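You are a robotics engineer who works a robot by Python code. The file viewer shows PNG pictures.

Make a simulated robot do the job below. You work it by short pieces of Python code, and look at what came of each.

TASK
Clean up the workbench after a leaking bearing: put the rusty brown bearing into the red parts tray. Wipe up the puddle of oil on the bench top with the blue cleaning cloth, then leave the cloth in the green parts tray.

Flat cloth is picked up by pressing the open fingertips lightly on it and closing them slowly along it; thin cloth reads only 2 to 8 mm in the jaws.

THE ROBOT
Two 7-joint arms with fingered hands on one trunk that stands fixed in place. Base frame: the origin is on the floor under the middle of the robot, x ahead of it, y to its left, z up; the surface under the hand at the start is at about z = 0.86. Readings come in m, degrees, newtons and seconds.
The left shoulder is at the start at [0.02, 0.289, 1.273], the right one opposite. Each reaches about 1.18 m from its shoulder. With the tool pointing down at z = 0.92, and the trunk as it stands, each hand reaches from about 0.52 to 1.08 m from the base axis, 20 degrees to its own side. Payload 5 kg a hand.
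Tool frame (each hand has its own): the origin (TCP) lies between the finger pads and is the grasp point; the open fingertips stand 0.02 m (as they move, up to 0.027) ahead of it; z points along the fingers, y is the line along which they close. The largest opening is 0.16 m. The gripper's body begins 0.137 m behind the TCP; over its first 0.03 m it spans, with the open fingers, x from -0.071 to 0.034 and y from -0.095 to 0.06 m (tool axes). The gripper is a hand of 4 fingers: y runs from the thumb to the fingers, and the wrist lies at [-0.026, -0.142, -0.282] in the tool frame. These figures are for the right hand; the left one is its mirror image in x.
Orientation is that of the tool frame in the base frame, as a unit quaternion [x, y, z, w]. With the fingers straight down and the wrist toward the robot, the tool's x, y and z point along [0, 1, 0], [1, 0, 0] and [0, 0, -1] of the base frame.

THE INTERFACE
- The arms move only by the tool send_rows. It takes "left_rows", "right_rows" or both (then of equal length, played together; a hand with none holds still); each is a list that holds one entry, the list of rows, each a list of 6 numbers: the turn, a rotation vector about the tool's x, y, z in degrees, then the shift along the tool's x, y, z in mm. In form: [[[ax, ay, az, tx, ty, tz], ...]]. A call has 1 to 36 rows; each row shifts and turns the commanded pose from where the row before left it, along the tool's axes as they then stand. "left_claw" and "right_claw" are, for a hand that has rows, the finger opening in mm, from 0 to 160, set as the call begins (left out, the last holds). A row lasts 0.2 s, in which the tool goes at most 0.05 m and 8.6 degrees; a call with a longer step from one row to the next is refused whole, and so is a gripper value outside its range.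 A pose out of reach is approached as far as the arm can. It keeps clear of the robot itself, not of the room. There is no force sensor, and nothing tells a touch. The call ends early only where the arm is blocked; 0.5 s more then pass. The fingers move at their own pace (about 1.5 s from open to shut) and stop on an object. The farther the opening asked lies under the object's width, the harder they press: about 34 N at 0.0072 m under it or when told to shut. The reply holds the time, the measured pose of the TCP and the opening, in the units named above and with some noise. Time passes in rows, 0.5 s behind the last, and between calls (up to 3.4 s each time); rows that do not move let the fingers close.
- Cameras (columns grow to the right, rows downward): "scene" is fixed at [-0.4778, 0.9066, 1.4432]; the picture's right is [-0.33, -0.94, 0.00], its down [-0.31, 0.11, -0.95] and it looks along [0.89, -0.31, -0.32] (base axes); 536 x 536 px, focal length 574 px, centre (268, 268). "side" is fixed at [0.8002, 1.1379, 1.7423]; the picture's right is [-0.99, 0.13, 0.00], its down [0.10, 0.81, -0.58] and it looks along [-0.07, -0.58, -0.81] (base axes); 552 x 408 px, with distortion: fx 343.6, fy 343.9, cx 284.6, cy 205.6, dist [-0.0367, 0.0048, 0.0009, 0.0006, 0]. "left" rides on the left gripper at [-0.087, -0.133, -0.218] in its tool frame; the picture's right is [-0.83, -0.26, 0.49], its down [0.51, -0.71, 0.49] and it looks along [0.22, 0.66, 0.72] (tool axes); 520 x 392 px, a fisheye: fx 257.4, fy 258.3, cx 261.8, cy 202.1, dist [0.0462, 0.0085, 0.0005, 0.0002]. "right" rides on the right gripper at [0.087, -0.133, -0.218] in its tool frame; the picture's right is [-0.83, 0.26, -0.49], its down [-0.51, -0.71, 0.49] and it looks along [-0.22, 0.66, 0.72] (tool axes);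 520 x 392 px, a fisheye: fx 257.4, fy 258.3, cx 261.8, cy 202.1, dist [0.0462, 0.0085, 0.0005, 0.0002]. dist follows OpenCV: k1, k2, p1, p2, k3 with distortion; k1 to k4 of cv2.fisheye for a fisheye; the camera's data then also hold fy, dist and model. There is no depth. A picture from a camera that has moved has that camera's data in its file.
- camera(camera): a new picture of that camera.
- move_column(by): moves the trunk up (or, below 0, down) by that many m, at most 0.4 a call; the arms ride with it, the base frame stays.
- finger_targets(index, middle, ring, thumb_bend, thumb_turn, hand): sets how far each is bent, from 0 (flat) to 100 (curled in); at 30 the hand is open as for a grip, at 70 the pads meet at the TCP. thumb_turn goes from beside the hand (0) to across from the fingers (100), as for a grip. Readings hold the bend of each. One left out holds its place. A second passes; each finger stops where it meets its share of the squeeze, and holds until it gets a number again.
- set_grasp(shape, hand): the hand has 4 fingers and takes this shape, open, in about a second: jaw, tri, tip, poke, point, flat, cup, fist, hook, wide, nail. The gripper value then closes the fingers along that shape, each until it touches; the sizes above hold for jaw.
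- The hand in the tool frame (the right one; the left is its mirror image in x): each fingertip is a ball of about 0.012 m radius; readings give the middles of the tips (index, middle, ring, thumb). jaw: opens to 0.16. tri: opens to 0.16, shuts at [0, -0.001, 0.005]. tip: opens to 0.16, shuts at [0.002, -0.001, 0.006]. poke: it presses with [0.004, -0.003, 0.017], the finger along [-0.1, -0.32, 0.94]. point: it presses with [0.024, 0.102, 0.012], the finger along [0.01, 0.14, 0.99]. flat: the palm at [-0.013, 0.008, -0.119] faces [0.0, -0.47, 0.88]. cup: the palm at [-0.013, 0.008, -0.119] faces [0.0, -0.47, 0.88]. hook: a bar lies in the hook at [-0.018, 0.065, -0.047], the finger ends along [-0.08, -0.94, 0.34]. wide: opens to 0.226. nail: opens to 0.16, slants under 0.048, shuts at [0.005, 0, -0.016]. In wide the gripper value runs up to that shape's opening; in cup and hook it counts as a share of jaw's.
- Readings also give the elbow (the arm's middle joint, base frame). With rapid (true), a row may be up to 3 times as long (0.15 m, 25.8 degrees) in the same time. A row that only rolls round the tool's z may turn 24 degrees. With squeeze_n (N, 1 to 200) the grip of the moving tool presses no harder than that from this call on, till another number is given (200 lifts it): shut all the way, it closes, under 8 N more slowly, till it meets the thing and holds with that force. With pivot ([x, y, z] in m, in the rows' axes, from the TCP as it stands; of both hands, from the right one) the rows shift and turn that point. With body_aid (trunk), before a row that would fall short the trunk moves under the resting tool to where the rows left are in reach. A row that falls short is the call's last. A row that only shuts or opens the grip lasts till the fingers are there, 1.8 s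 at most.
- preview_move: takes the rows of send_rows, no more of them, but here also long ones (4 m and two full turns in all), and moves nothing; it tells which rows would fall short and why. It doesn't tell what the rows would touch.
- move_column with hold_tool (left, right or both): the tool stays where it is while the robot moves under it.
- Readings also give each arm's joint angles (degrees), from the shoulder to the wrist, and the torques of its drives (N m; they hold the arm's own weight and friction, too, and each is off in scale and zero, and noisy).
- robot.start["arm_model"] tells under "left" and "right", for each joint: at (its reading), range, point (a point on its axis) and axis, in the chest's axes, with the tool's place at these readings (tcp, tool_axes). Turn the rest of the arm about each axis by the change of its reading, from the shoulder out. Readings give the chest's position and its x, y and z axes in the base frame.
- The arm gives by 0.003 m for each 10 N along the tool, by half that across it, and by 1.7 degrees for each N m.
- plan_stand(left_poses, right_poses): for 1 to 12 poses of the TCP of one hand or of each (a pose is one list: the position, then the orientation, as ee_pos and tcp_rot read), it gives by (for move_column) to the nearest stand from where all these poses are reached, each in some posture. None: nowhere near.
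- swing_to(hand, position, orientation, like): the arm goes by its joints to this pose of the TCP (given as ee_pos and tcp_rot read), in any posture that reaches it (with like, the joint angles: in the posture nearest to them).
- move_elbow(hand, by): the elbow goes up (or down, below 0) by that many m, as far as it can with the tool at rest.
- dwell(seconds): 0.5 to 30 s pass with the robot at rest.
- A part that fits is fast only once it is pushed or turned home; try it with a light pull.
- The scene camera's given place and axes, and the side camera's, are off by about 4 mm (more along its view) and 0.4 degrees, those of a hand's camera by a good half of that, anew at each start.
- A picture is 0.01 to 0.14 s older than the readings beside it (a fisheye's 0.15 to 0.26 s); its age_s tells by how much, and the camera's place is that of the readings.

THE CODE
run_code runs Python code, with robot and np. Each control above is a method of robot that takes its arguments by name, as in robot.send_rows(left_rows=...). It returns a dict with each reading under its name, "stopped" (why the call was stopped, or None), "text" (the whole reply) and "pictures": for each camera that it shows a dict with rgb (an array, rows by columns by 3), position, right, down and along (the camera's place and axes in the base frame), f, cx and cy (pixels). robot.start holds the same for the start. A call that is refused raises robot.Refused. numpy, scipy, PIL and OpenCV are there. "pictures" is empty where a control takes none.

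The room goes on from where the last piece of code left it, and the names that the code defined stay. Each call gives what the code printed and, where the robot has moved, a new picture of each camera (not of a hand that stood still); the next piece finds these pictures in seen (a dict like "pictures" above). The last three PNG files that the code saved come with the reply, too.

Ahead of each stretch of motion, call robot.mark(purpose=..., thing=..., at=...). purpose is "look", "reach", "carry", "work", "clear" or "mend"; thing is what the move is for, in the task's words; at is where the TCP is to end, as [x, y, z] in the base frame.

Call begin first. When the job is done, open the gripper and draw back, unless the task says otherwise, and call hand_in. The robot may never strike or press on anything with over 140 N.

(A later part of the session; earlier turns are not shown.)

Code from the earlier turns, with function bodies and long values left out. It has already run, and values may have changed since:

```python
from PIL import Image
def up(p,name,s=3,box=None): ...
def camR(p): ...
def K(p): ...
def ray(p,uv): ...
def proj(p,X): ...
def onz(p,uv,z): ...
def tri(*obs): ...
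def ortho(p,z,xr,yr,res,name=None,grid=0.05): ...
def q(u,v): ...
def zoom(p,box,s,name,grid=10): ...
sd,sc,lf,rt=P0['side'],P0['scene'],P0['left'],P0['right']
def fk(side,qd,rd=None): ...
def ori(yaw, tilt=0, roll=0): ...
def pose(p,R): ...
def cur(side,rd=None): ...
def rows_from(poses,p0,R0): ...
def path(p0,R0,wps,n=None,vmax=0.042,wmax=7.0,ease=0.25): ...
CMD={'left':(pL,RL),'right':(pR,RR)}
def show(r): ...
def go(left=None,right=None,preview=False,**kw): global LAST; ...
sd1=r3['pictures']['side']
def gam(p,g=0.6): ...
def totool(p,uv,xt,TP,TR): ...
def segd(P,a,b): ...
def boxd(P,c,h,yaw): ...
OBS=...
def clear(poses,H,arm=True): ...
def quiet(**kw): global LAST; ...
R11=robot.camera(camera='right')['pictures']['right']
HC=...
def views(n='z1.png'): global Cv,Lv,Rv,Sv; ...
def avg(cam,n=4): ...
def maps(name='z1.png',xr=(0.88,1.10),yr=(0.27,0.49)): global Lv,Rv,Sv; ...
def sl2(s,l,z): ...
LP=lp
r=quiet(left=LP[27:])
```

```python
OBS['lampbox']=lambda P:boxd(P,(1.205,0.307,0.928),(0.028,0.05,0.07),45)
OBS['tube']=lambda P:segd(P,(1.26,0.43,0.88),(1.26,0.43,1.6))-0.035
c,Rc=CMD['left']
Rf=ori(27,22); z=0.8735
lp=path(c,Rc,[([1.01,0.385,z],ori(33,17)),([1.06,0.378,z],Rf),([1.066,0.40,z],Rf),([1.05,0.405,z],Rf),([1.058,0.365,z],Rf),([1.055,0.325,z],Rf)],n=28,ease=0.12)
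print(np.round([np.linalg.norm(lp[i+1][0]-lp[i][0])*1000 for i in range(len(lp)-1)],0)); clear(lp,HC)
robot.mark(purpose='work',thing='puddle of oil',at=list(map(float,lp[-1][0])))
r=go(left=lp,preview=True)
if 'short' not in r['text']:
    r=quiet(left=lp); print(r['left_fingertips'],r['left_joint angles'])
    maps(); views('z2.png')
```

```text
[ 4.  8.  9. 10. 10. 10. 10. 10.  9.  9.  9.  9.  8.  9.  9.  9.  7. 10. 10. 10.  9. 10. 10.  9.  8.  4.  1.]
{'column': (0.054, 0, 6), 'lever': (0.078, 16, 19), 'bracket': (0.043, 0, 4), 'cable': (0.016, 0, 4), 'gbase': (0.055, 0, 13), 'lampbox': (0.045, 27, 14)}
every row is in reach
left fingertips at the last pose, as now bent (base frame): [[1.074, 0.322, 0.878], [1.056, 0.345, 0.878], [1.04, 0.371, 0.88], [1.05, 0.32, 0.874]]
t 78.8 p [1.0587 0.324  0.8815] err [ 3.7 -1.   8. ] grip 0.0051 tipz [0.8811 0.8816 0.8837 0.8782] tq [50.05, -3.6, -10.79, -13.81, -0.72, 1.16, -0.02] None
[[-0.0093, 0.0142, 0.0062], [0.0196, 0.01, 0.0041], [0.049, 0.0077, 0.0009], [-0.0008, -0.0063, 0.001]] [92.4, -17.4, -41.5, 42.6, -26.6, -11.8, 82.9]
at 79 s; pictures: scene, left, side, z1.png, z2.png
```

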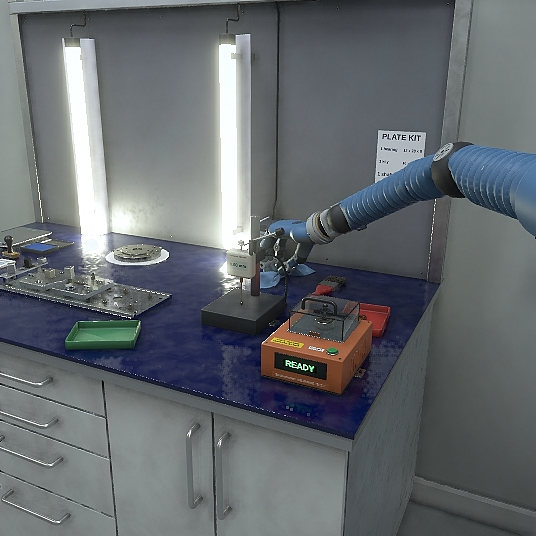

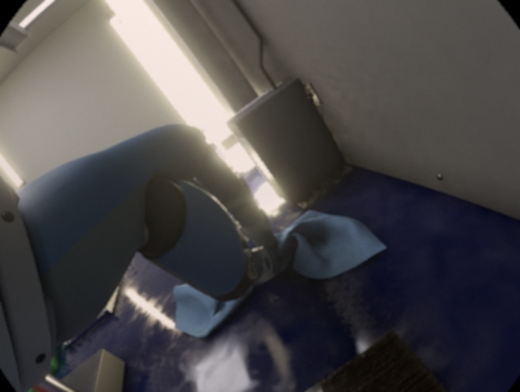

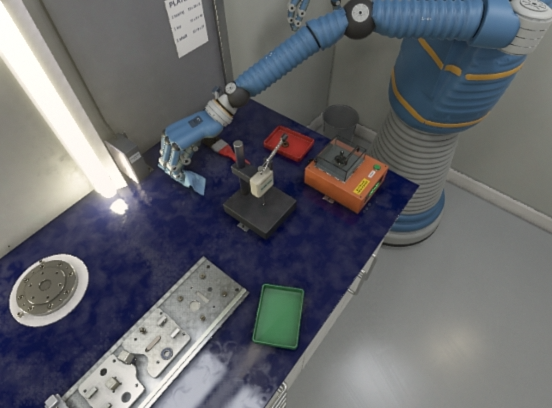

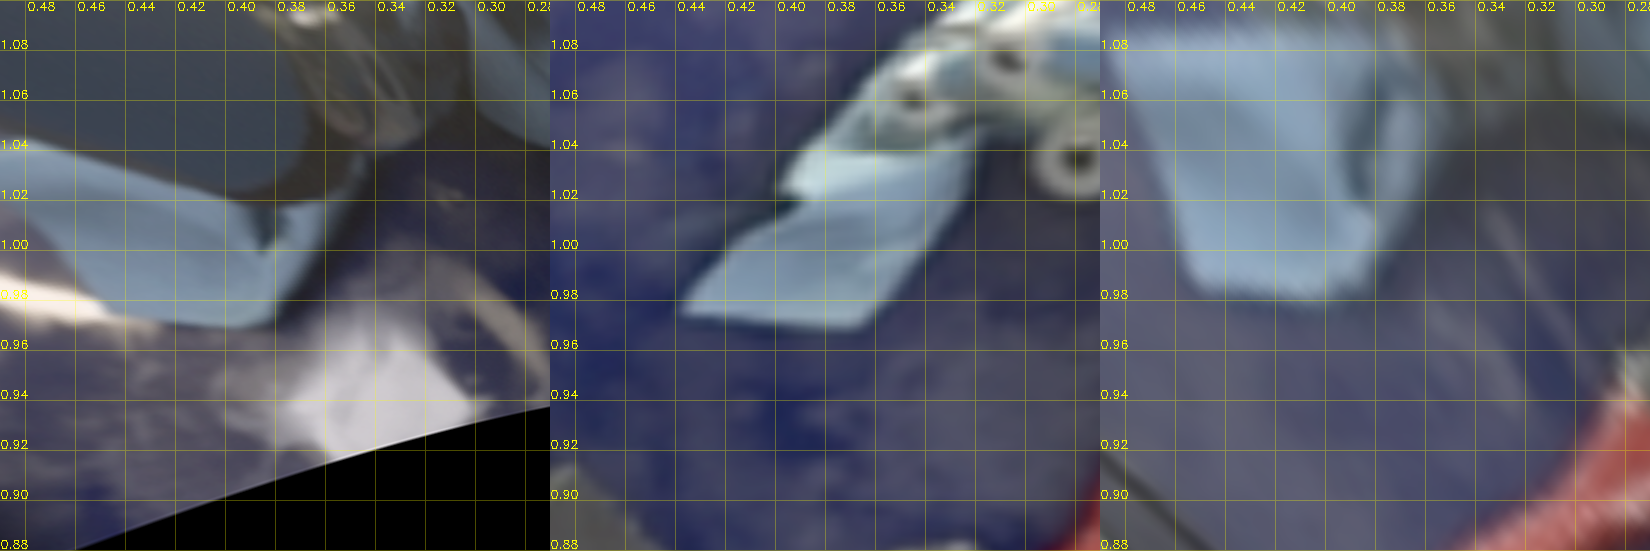

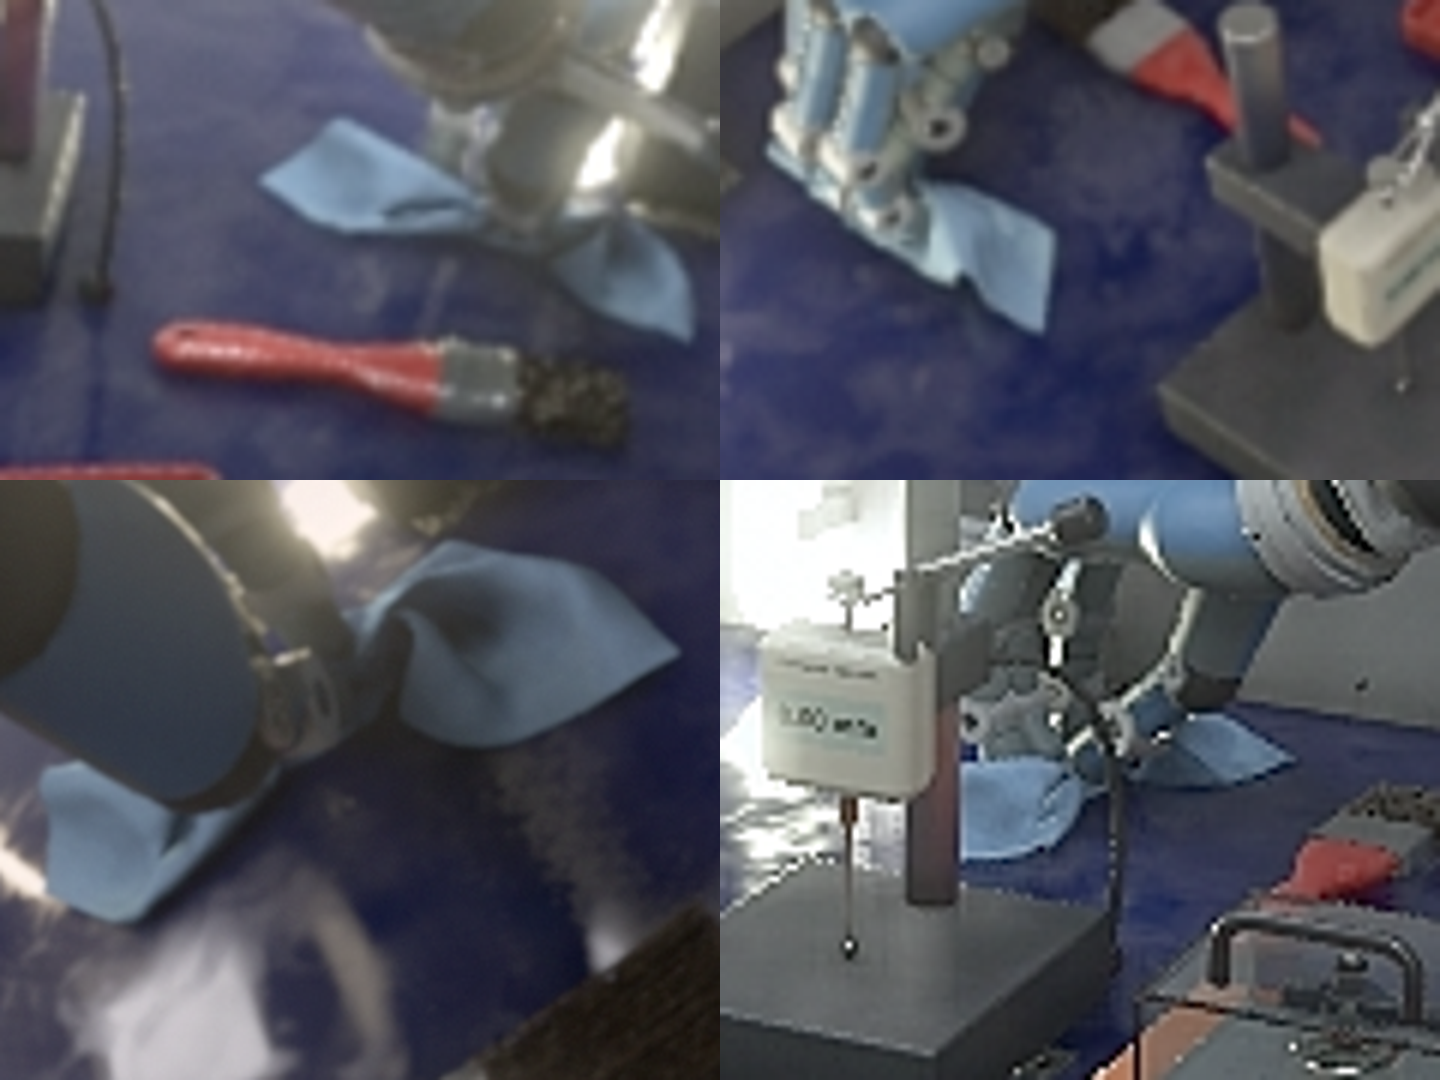

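```python
c,Rc=CMD['left']
lp=path(c,Rc,[([1.03,0.33,z],ori(28,20)),([1.0,0.328,z],ori(29,17))],n=8,ease=0.2)
clear(lp,HC)
robot.mark(purpose='work',thing='puddle of oil',at=list(map(float,lp[-1][0])))
r=quiet(left=lp)
maps(); views('z2.png')
```

```text
{'cable': (0.075, 7, 4), 'lampbox': (0.047, 0, 14)}
t 80.8 p [1.002  0.3277 0.8804] err [ 2.  -0.3  6.9] grip 0.0051 tipz [0.8789 0.8796 0.8819 0.8775] tq [49.01, 0.68, -12.67, -12.8, -0.89, 0.54, -0.24] None
at 81 s; pictures: scene, left, side, z1.png, z2.png
```

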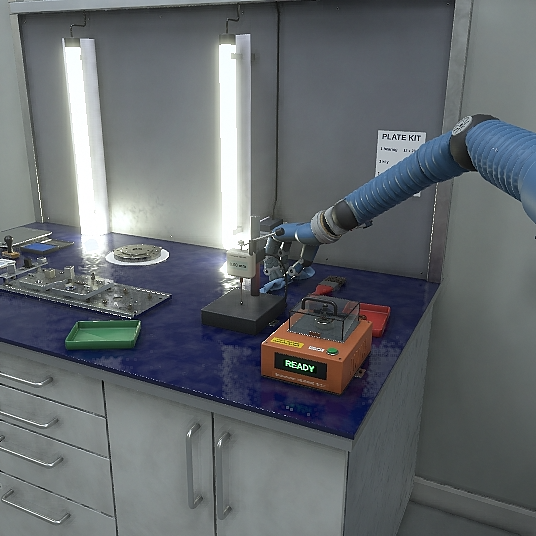

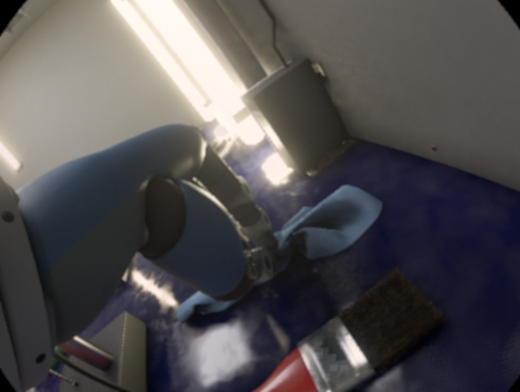

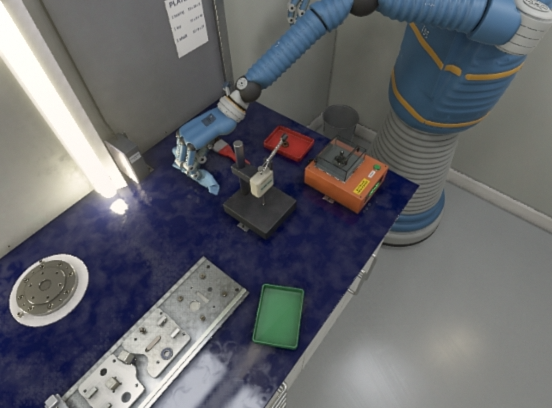

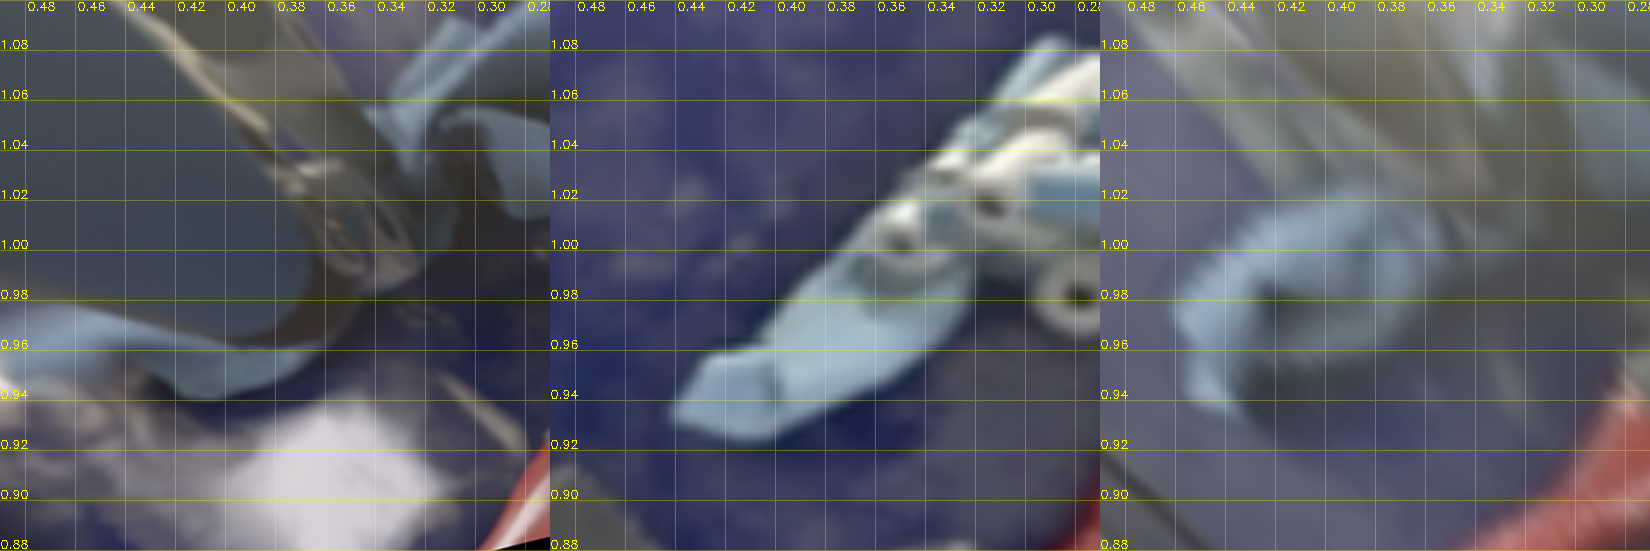

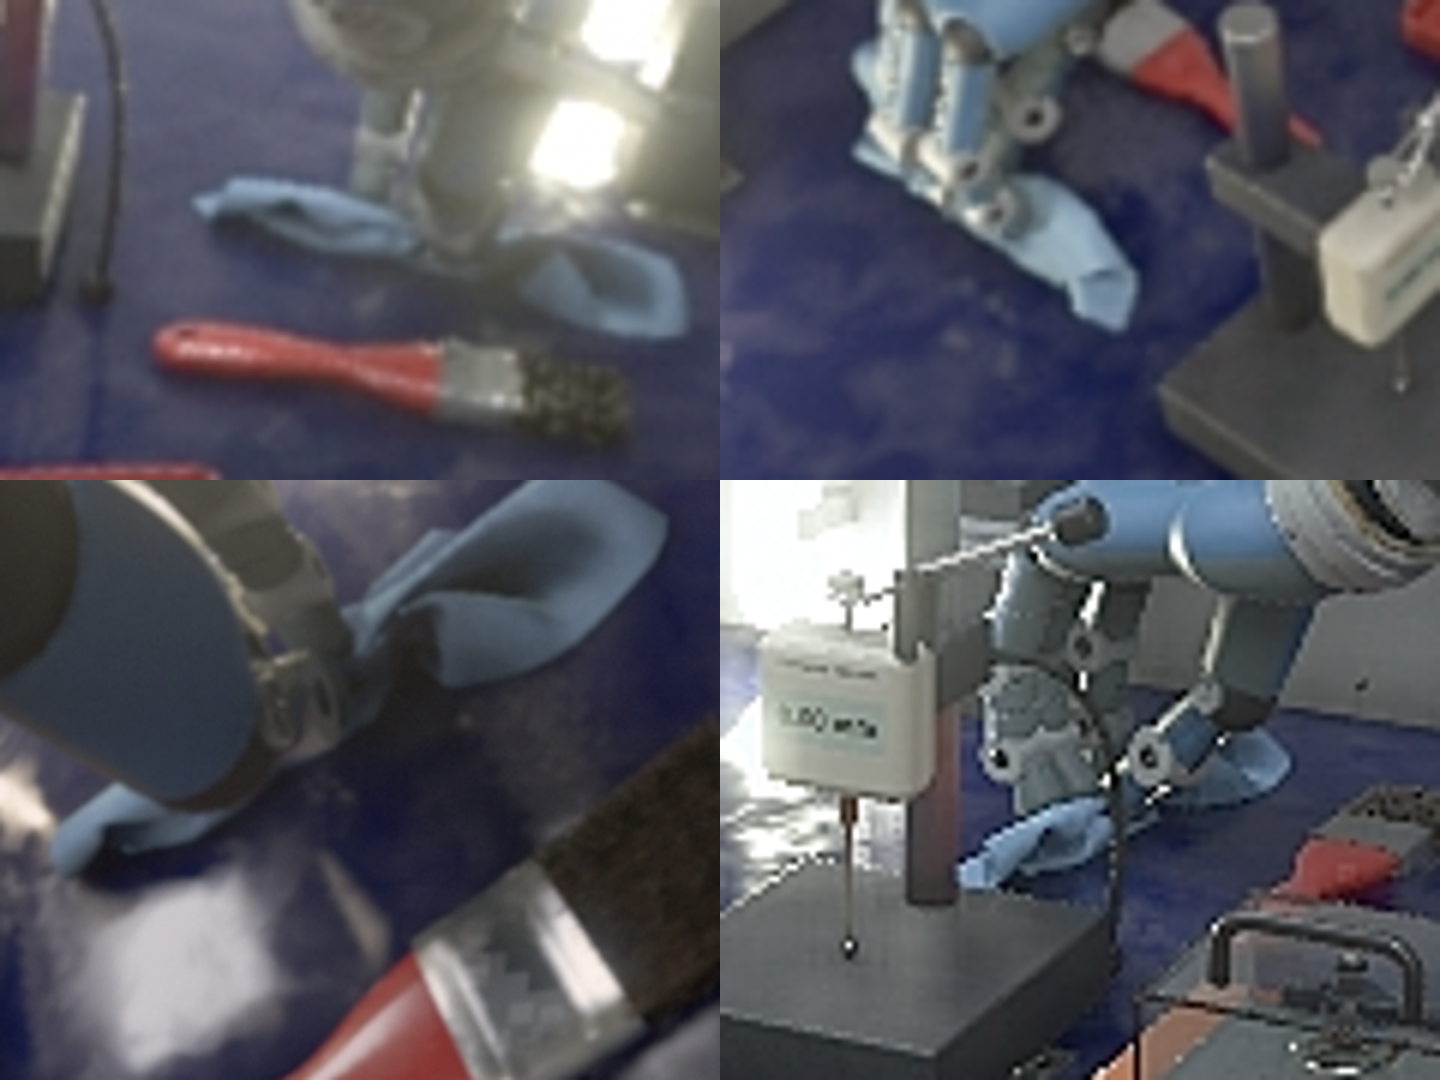

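```python
Sv=avg('side',12)
S0={**sd,'rgb':np.mean([sd['rgb'],sd1['rgb']],axis=0).astype(np.uint8)}
def enh(p,lo=15,hi=100): return {**p,'rgb':(np.clip((p['rgb'].astype(float)-lo)/(hi-lo),0,1)*255).astype(np.uint8)}
xr,yr=(0.90,1.10),(0.30,0.50)
Image.fromarray(np.hstack([ortho(enh(p),0.859,xr,yr,0.0003,None,grid=0.02) for p in (S0,Sv)])).save('z1.png')
```

```text
at 81 s; pictures: z1.png
```

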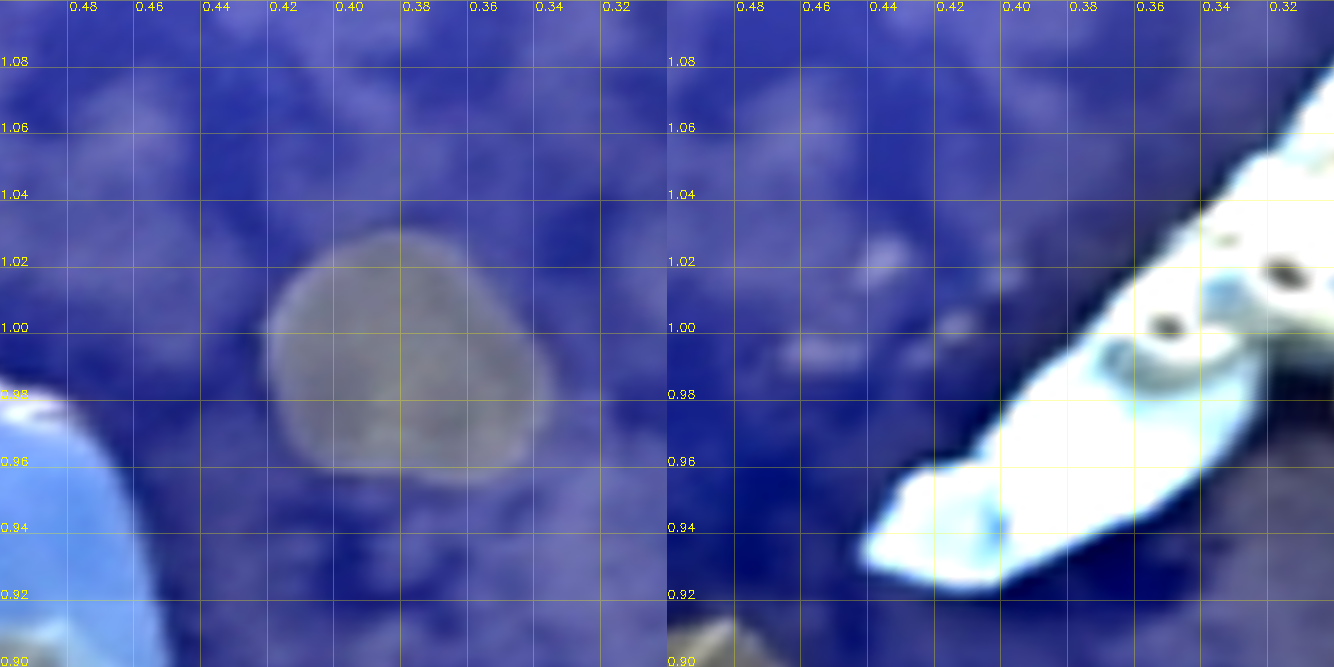

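```python
c,Rc=CMD['left']
w=path(c,Rc,[([1.045,0.345,z],ori(28,20)),([1.056,0.39,z],ori(27,21)),([1.035,0.392,z],ori(28,19))],n=13,ease=0.15)
robot.mark(purpose='work',thing='puddle of oil',at=list(map(float,w[-1][0])))
u=path(*w[-1],[([1.025,0.385,0.95],ori(28,17)),([1.0,0.385,1.09],ori(28,14))],vmax=0.032)
clear(w+u,HC)
r=go(left=w+u,preview=True)
if 'short' not in r['text']:
    r=quiet(left=w)
    robot.mark(purpose='carry',thing='blue cleaning cloth',at=[0.779,0.861,0.92])
    r=quiet(left=u)
    Sv=avg('side',12); Rv=avg('right',8); Lv=avg('left',8)
    xr,yr=(0.88,1.12),(0.26,0.50)
    Image.fromarray(np.hstack([ortho(enh(p),0.859,xr,yr,0.0004,None,grid=0.02) for p in (S0,Sv)])).save('z1.png')
    Image.fromarray(np.hstack([zoom(gam(p,0.8),(70,5,190,85),6,None,0) for p in (R11,Rv)])).save('z2.png')
    zoom(gam(Lv,0.7),(150,150,420,392),4,'z3.png',0)
```

```text
{'column': (0.075, 12, 2), 'bracket': (0.065, 12, 2), 'cable': (0.039, 12, 2), 'lampbox': (0.058, 5, 14)}
every row is in reach
left fingertips at the last pose, as now bent (base frame): [[1.019, 0.381, 1.092], [1.0, 0.404, 1.093], [0.984, 0.43, 1.095], [0.994, 0.379, 1.091]]
t 84.2 p [1.0375 0.3908 0.8807] err [ 2.5 -1.2  7.2] grip 0.0051 tipz [0.8796 0.8802 0.8825 0.8777] tq [51.44, -1.78, -11.11, -13.95, -0.79, 1.11, -0.15] None
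t 87.3 p [1.0005 0.3832 1.093 ] err [ 0.5 -1.8  3. ] grip 0.005 tipz [1.0904 1.0915 1.0941 1.0905] tq [53.58, -2.89, -7.15, -22.9, -1.49, 3.27, 0.1] None
at 88 s; pictures: scene, left, side, z1.png, z2.png, z3.png
```

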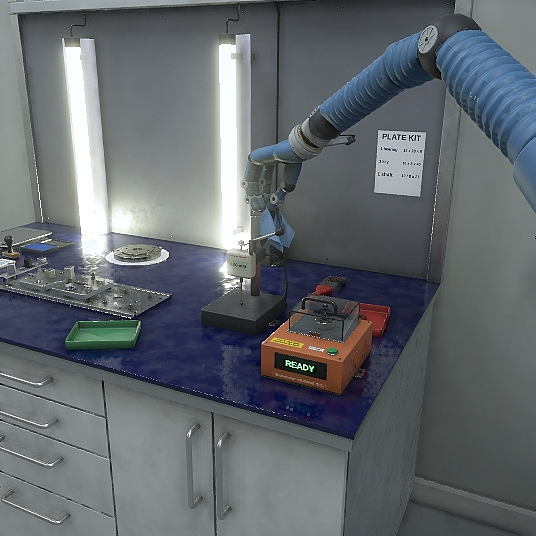

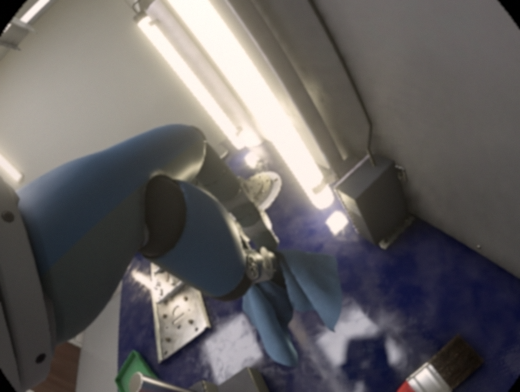

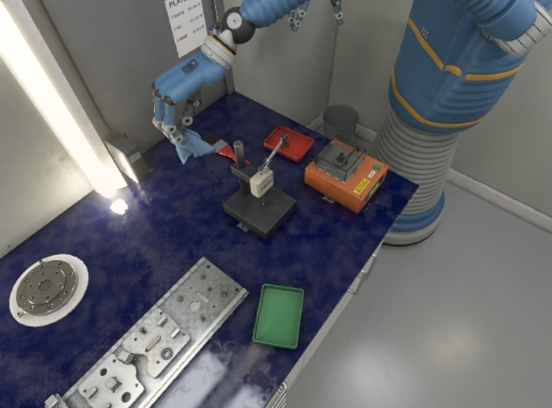

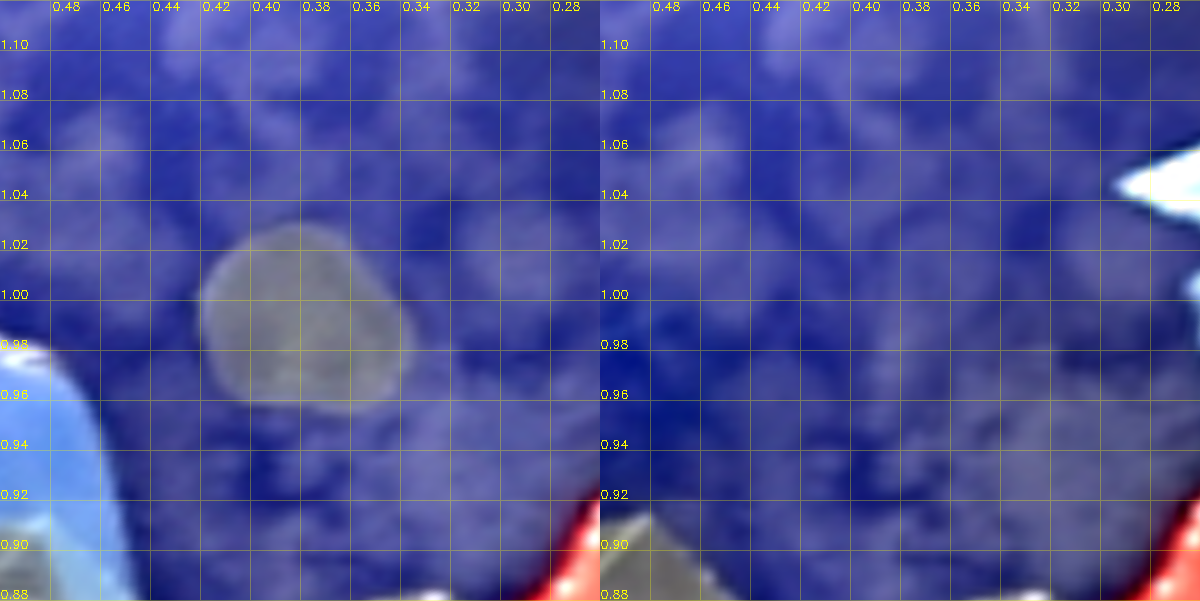

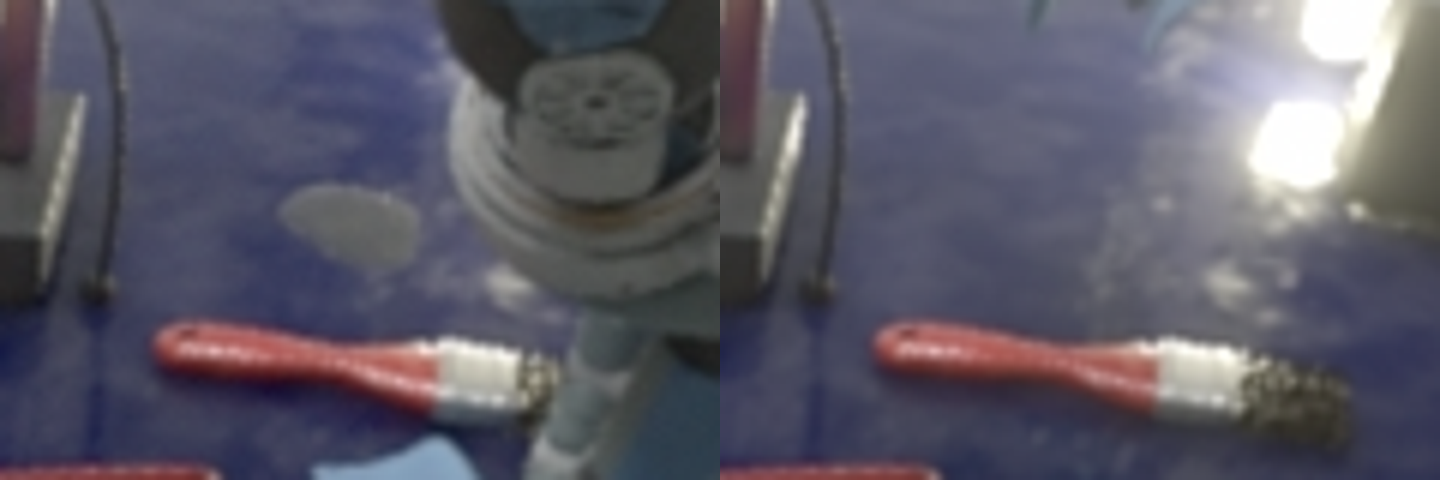

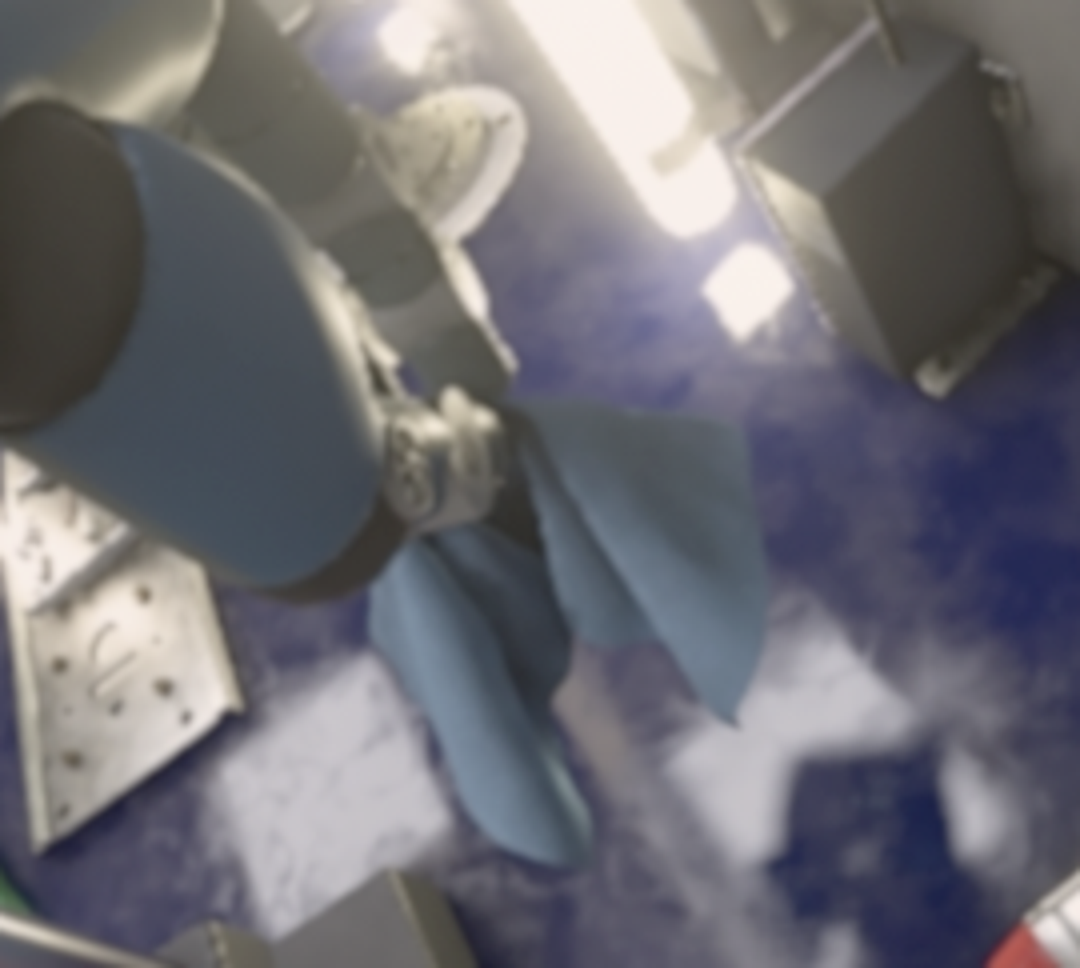

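```python
c,Rc=CMD['left']
G=np.array([0.7786,0.8613])
Rg=ori(3,10)
lp=path(c,Rc,[([0.975,0.52,1.14],ori(24,13)),([0.89,0.72,1.125],ori(14,11)),([G[0],G[1]-0.003,1.05],Rg)],vmax=0.034,ease=0.3)
print(len(lp)); clear(lp,HC+[([0,0,0.08],0.08)])
r=go(left=lp+[(np.r_[G,0.90],Rg)],preview=True)
if 'short' not in r['text']:
    r=go(left=lp)
    Sv=avg('side',3); Cv=avg('scene',3); Lv=avg('left',3)
    zoom(gam(Sv,0.8),(230,220,350,370),8,'z1.png',10)
    zoom(gam(Cv,0.8),(40,220,170,365),8,'z2.png',10)
    zoom(gam(Lv,0.7),(170,180,400,392),5,'z3.png',10)
```

```text
24
{'column': (0.068, 7, 18), 'head': (0.072, 9, 18), 'bracket': (0.06, 6, 18), 'lampbox': (0.072, 0, 18)}
every row is in reach
left fingertips at the last pose, as now bent (base frame): [[0.795, 0.85, 0.902], [0.788, 0.879, 0.903], [0.784, 0.909, 0.905], [0.772, 0.858, 0.903]]
left [0.778  0.8555 1.0551] cmd err mm [-0.6 -2.8  5.1] deg [ 0.06 -0.23  0.1 ] grip 0.005 
   q [126.0, 62.6, 27.5, 51.6, -32.9, -35.1, -35.5] 
   tq [35.85, -32.35, 13.81, -13.66, 1.31, 4.09, 0.03] elbow [0.2176, 0.6802, 1.379]
right [ 0.4984 -0.1999  1.0693] cmd err mm [-1.6  0.1 -0.7] deg [-0.01  0.16 -0.22] grip 0.1598 
   q [152.3, 40.0, 34.7, 142.6, 69.3, 49.0, -83.2] 
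   tq [33.47, -9.26, 16.95, -12.33, -2.37, 0.14, 0.08] elbow [0.2112, -0.5593, 1.5764]
stopped None clock 93.8 chest [0.0072, 0.0038, 1.276]
at 94 s; pictures: scene, left, side, z1.png, z2.png, z3.png
```

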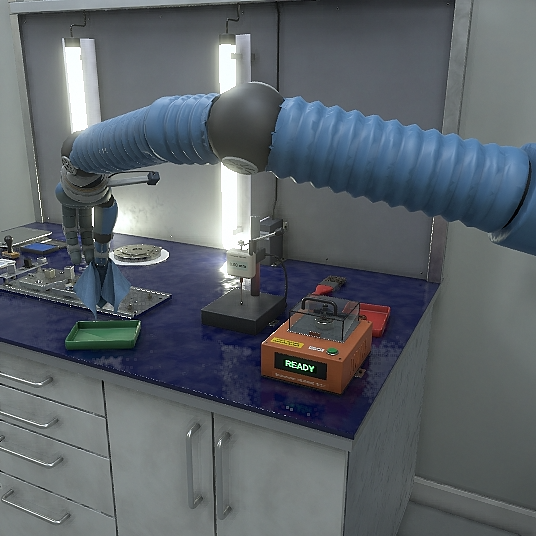

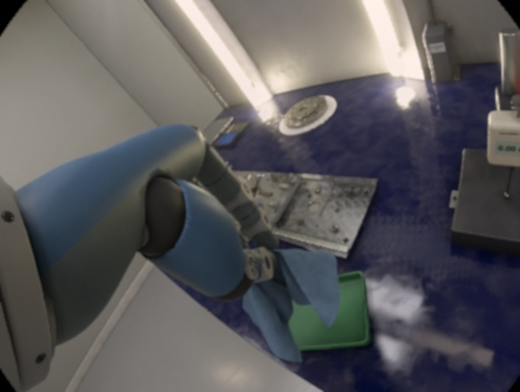

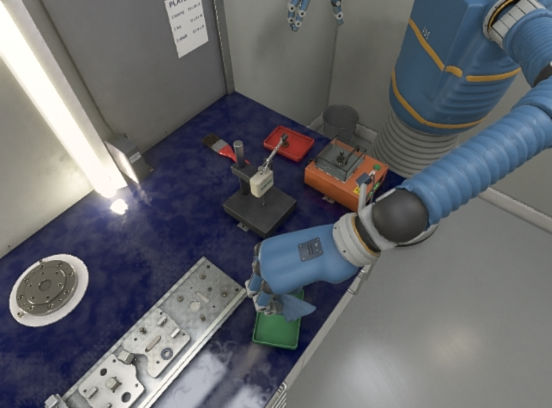

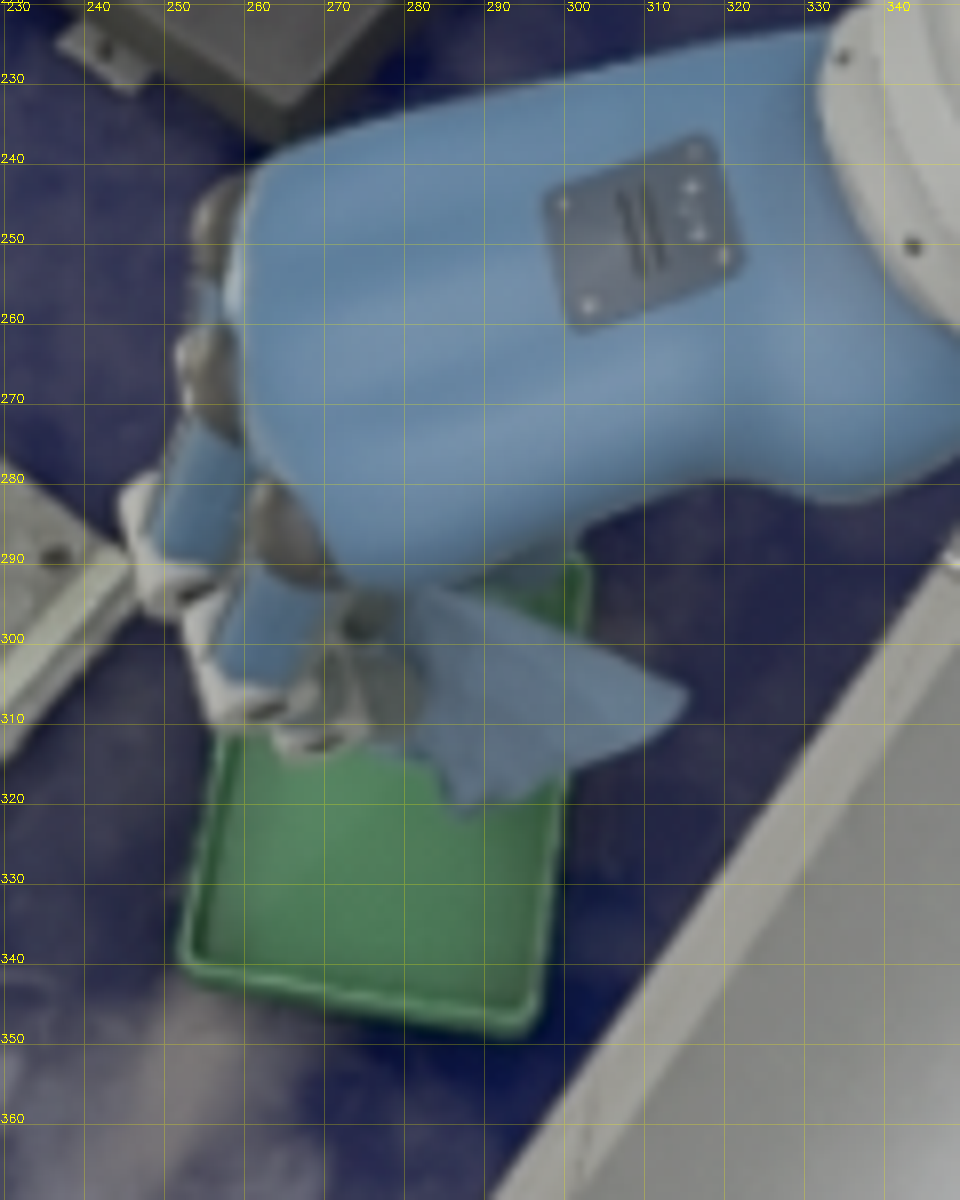

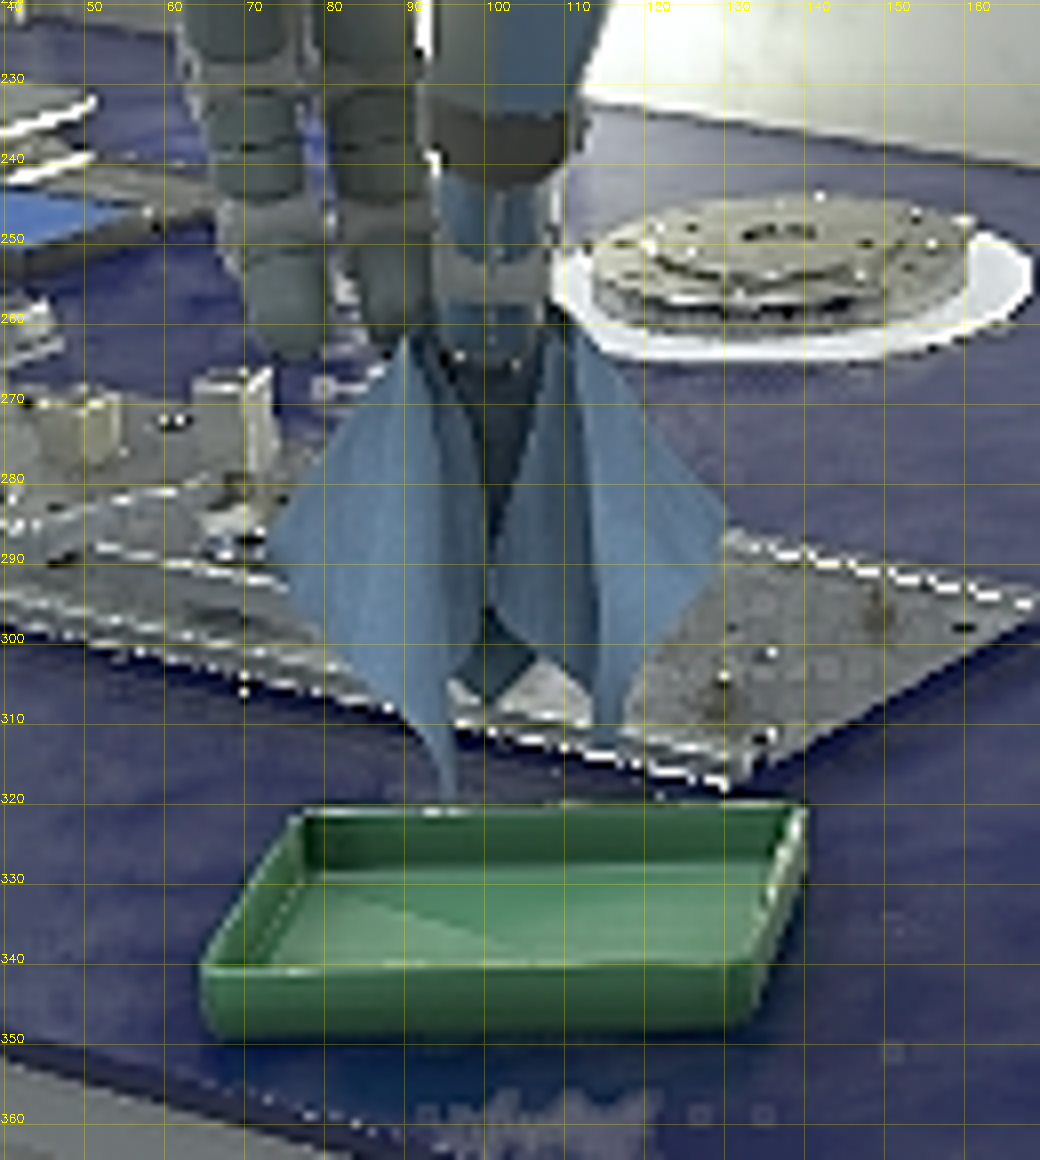

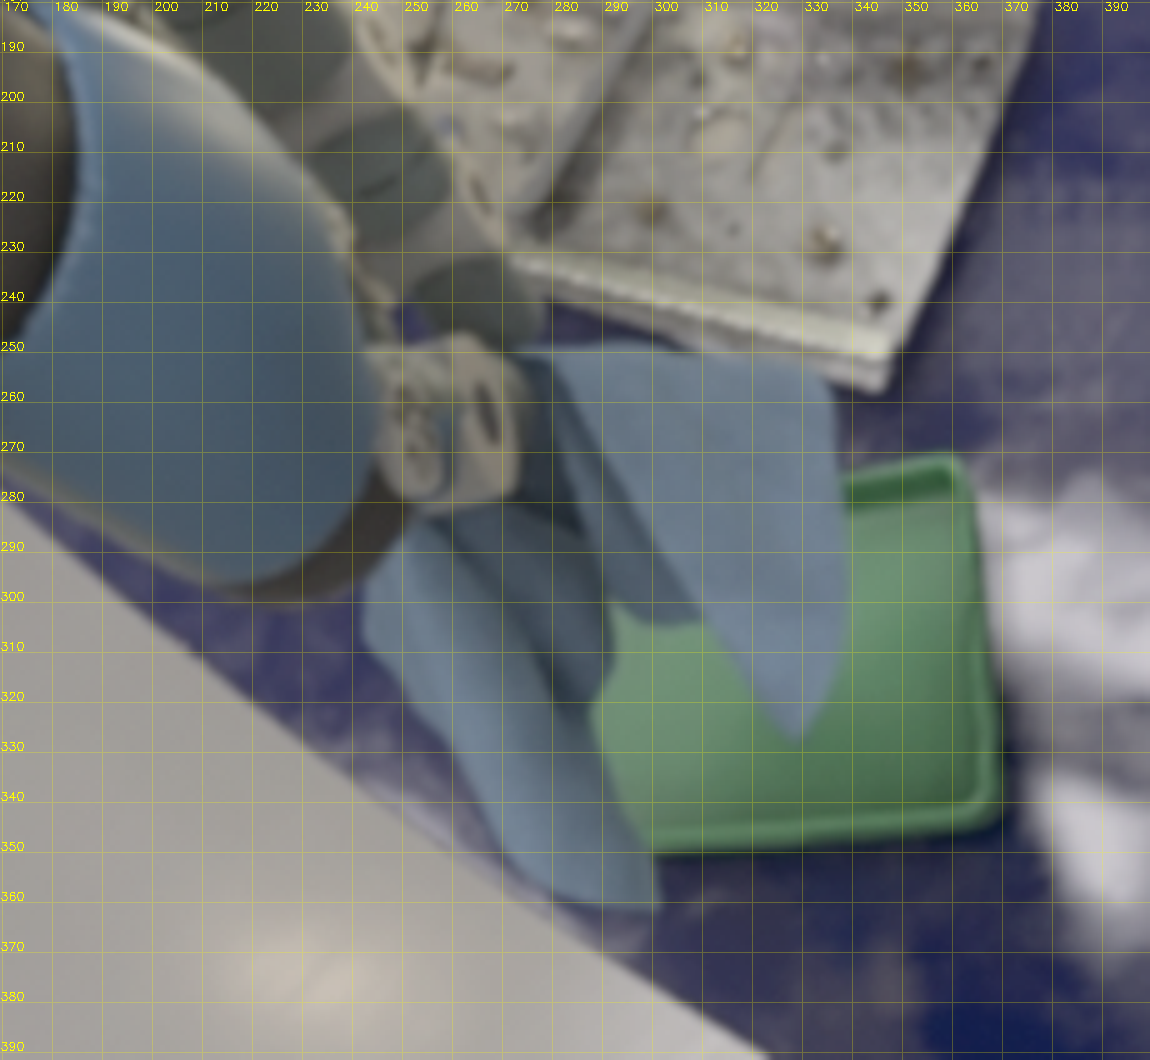

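```python
tl=tri((Sv,(315.5,306.5)),(Cv,(95.5,320)),(Lv,(302,361)));print('left tip',tl)
tr=tri((Cv,(115.5,313.5)),(Lv,(329,327)));print('right tip',tr)
so=tri((Cv,(72,288)),(Sv,(288,322)));print('left shoulder',so)
sr=tri((Cv,(130.5,285)),(Lv,(335,256)));print('right shoulder',sr)
mid=tri((Cv,(100,308)),(Lv,(301,305)));print('mid',mid)
gl=np.array([0.040,0.144]);gl/=np.linalg.norm(gl);gs=np.array([gl[1],-gl[0]])
for n_,X in (('ltip',tl[0]),('rtip',tr[0]),('lsh',so[0]),('rsh',sr[0]),('mid',mid[0]),('tcp',cur('left')[0])): print(n_,'long',round((X[:2]-G)@gl,3),'short',round((X[:2]-G)@gs,3),'z',round(X[2],3))
print(onz(Lv,[(360,271),(368,342)],0.881))
```

```text
left tip (array([0.6931, 0.8779, 0.9468]), [array([0.1, 1.7]), array([ 1.7, -0.9]), array([0. , 0.7])])
right tip (array([0.7257, 0.8371, 0.9403]), [array([0.3, 0.1]), array([-0.5,  0. ])])
left shoulder (array([0.764 , 0.9193, 0.9979]), [array([ 1.1, -0.5]), array([0.3, 1.2])])
right shoulder (array([0.7928, 0.7944, 0.978 ]), [array([0.2, 0. ]), array([-0.4,  0.1])])
mid (array([0.7698, 0.8665, 0.9396]), [array([0.5, 0.2]), array([-0.9,  0. ])])
ltip long -0.007 short -0.087 z 0.947
rtip long -0.037 short -0.045 z 0.94
lsh long 0.052 short -0.03 z 0.998
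rsh long -0.061 short 0.032 z 0.978
mid long 0.003 short -0.01 z 0.94
tcp long -0.006 short 0.001 z 1.055
[[0.8111 0.7787 0.881 ]
 [0.7048 0.8053 0.881 ]]
at 94 s; pictures: none, as the robot has not moved
```

```python
c,Rc=CMD['left']
off=np.array([-0.0006,-0.0028,0.005])
def gp(l,s,z): return np.r_[G+l*gl+s*gs,z]-off
Rg2=ori(7,11)
lp=path(c,Rc,[(gp(0.008,0.046,1.02),Rg2),(gp(0.009,0.05,0.98),Rg2),(gp(0.007,0.036,0.945),Rg2)],n=11,ease=0.25)
robot.mark(purpose='carry',thing='blue cleaning cloth',at=list(map(float,gp(0.005,0.02,0.905))))
r=go(left=lp,preview=True)
def gviews(n='z1.png'):
    global Sv,Lv,Cv
    Sv=avg('side',2); Cv=avg('scene',2); Lv=avg('left',2)
    a=zoom(gam(Sv,0.8),(235,260,325,360),6,None,0); b=zoom(gam(Cv,0.8),(50,260,160,360),6,None,0); d=zoom(gam(Lv,0.7),(180,192,380,392),3,None,0)
    Image.fromarray(np.hstack([a,b,d])).save(n)
if 'short' not in r['text']:
    r=quiet(left=lp); gviews()
```

```text
every row is in reach
left fingertips at the last pose, as now bent (base frame): [[0.833, 0.851, 0.942], [0.824, 0.879, 0.943], [0.818, 0.909, 0.946], [0.809, 0.857, 0.943]]
t 96.8 p [0.8158 0.8593 0.9445] err [ 0.  -1.9  4.5] grip 0.005 tipz [0.9412 0.9425 0.9453 0.9423] tq [39.95, -15.74, 10.26, -13.98, 1.09, 3.77, 0.08] None
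at 97 s; pictures: scene, left, side, z1.png
```

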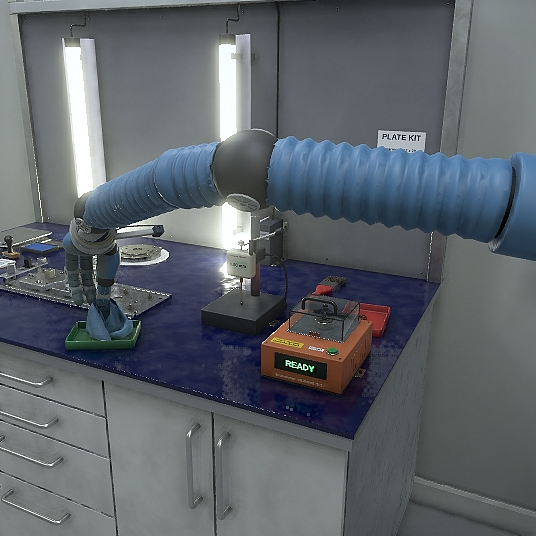

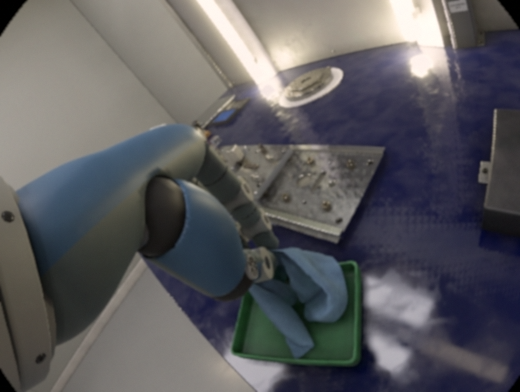

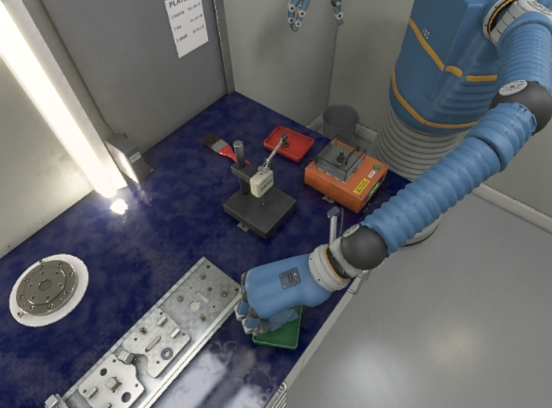

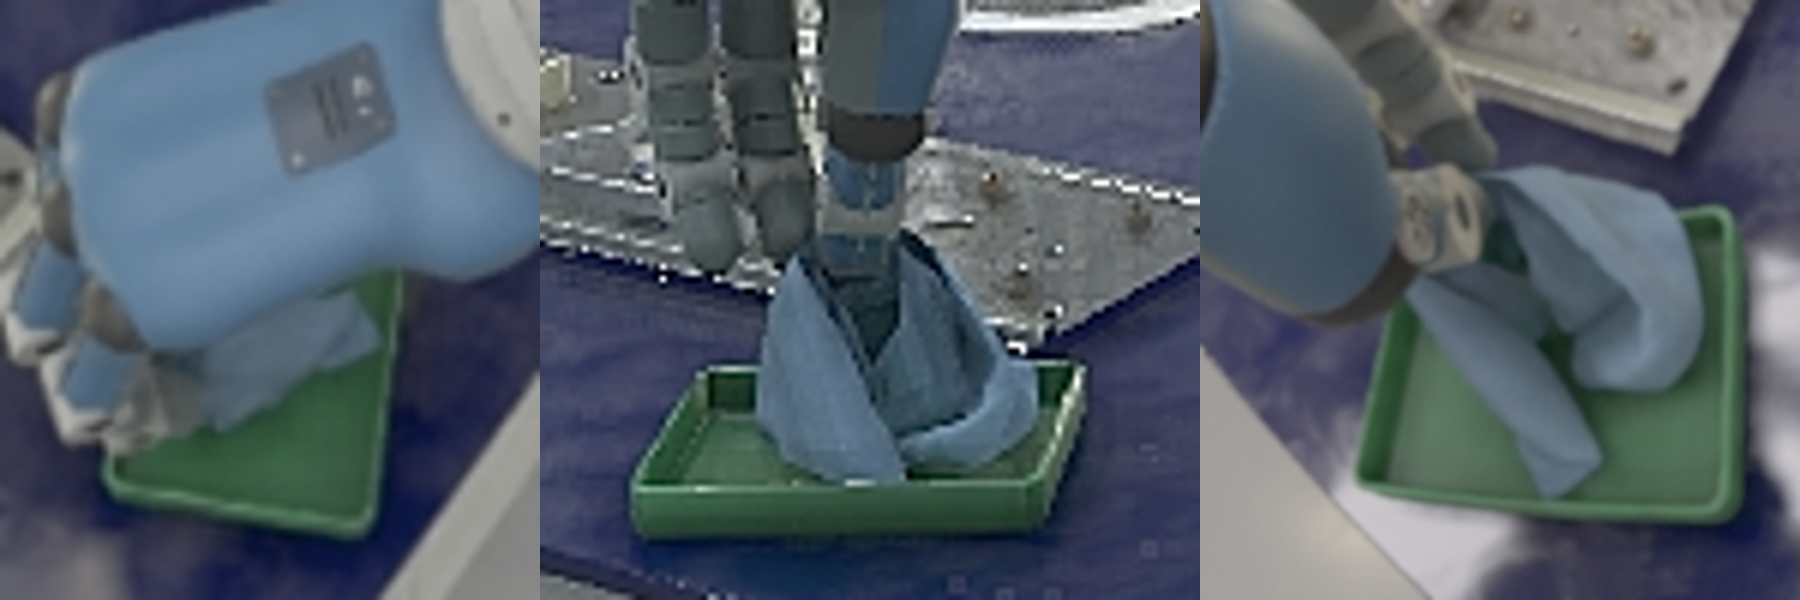

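```python
c,Rc=CMD['left']
lp=path(c,Rc,[(gp(0.016,0.014,0.903),Rg2)],n=5,ease=0.3)
r=quiet(left=lp); gviews()
```

```text
t 98.3 p [0.7968 0.8755 0.9047] err [-0.2 -0.3  6.7] grip 0.005 tipz [0.9014 0.9027 0.9054 0.9025] tq [37.79, -10.45, 10.79, -13.96, 1.25, 3.3, -0.03] None
at 99 s; pictures: scene, left, side, z1.png
```

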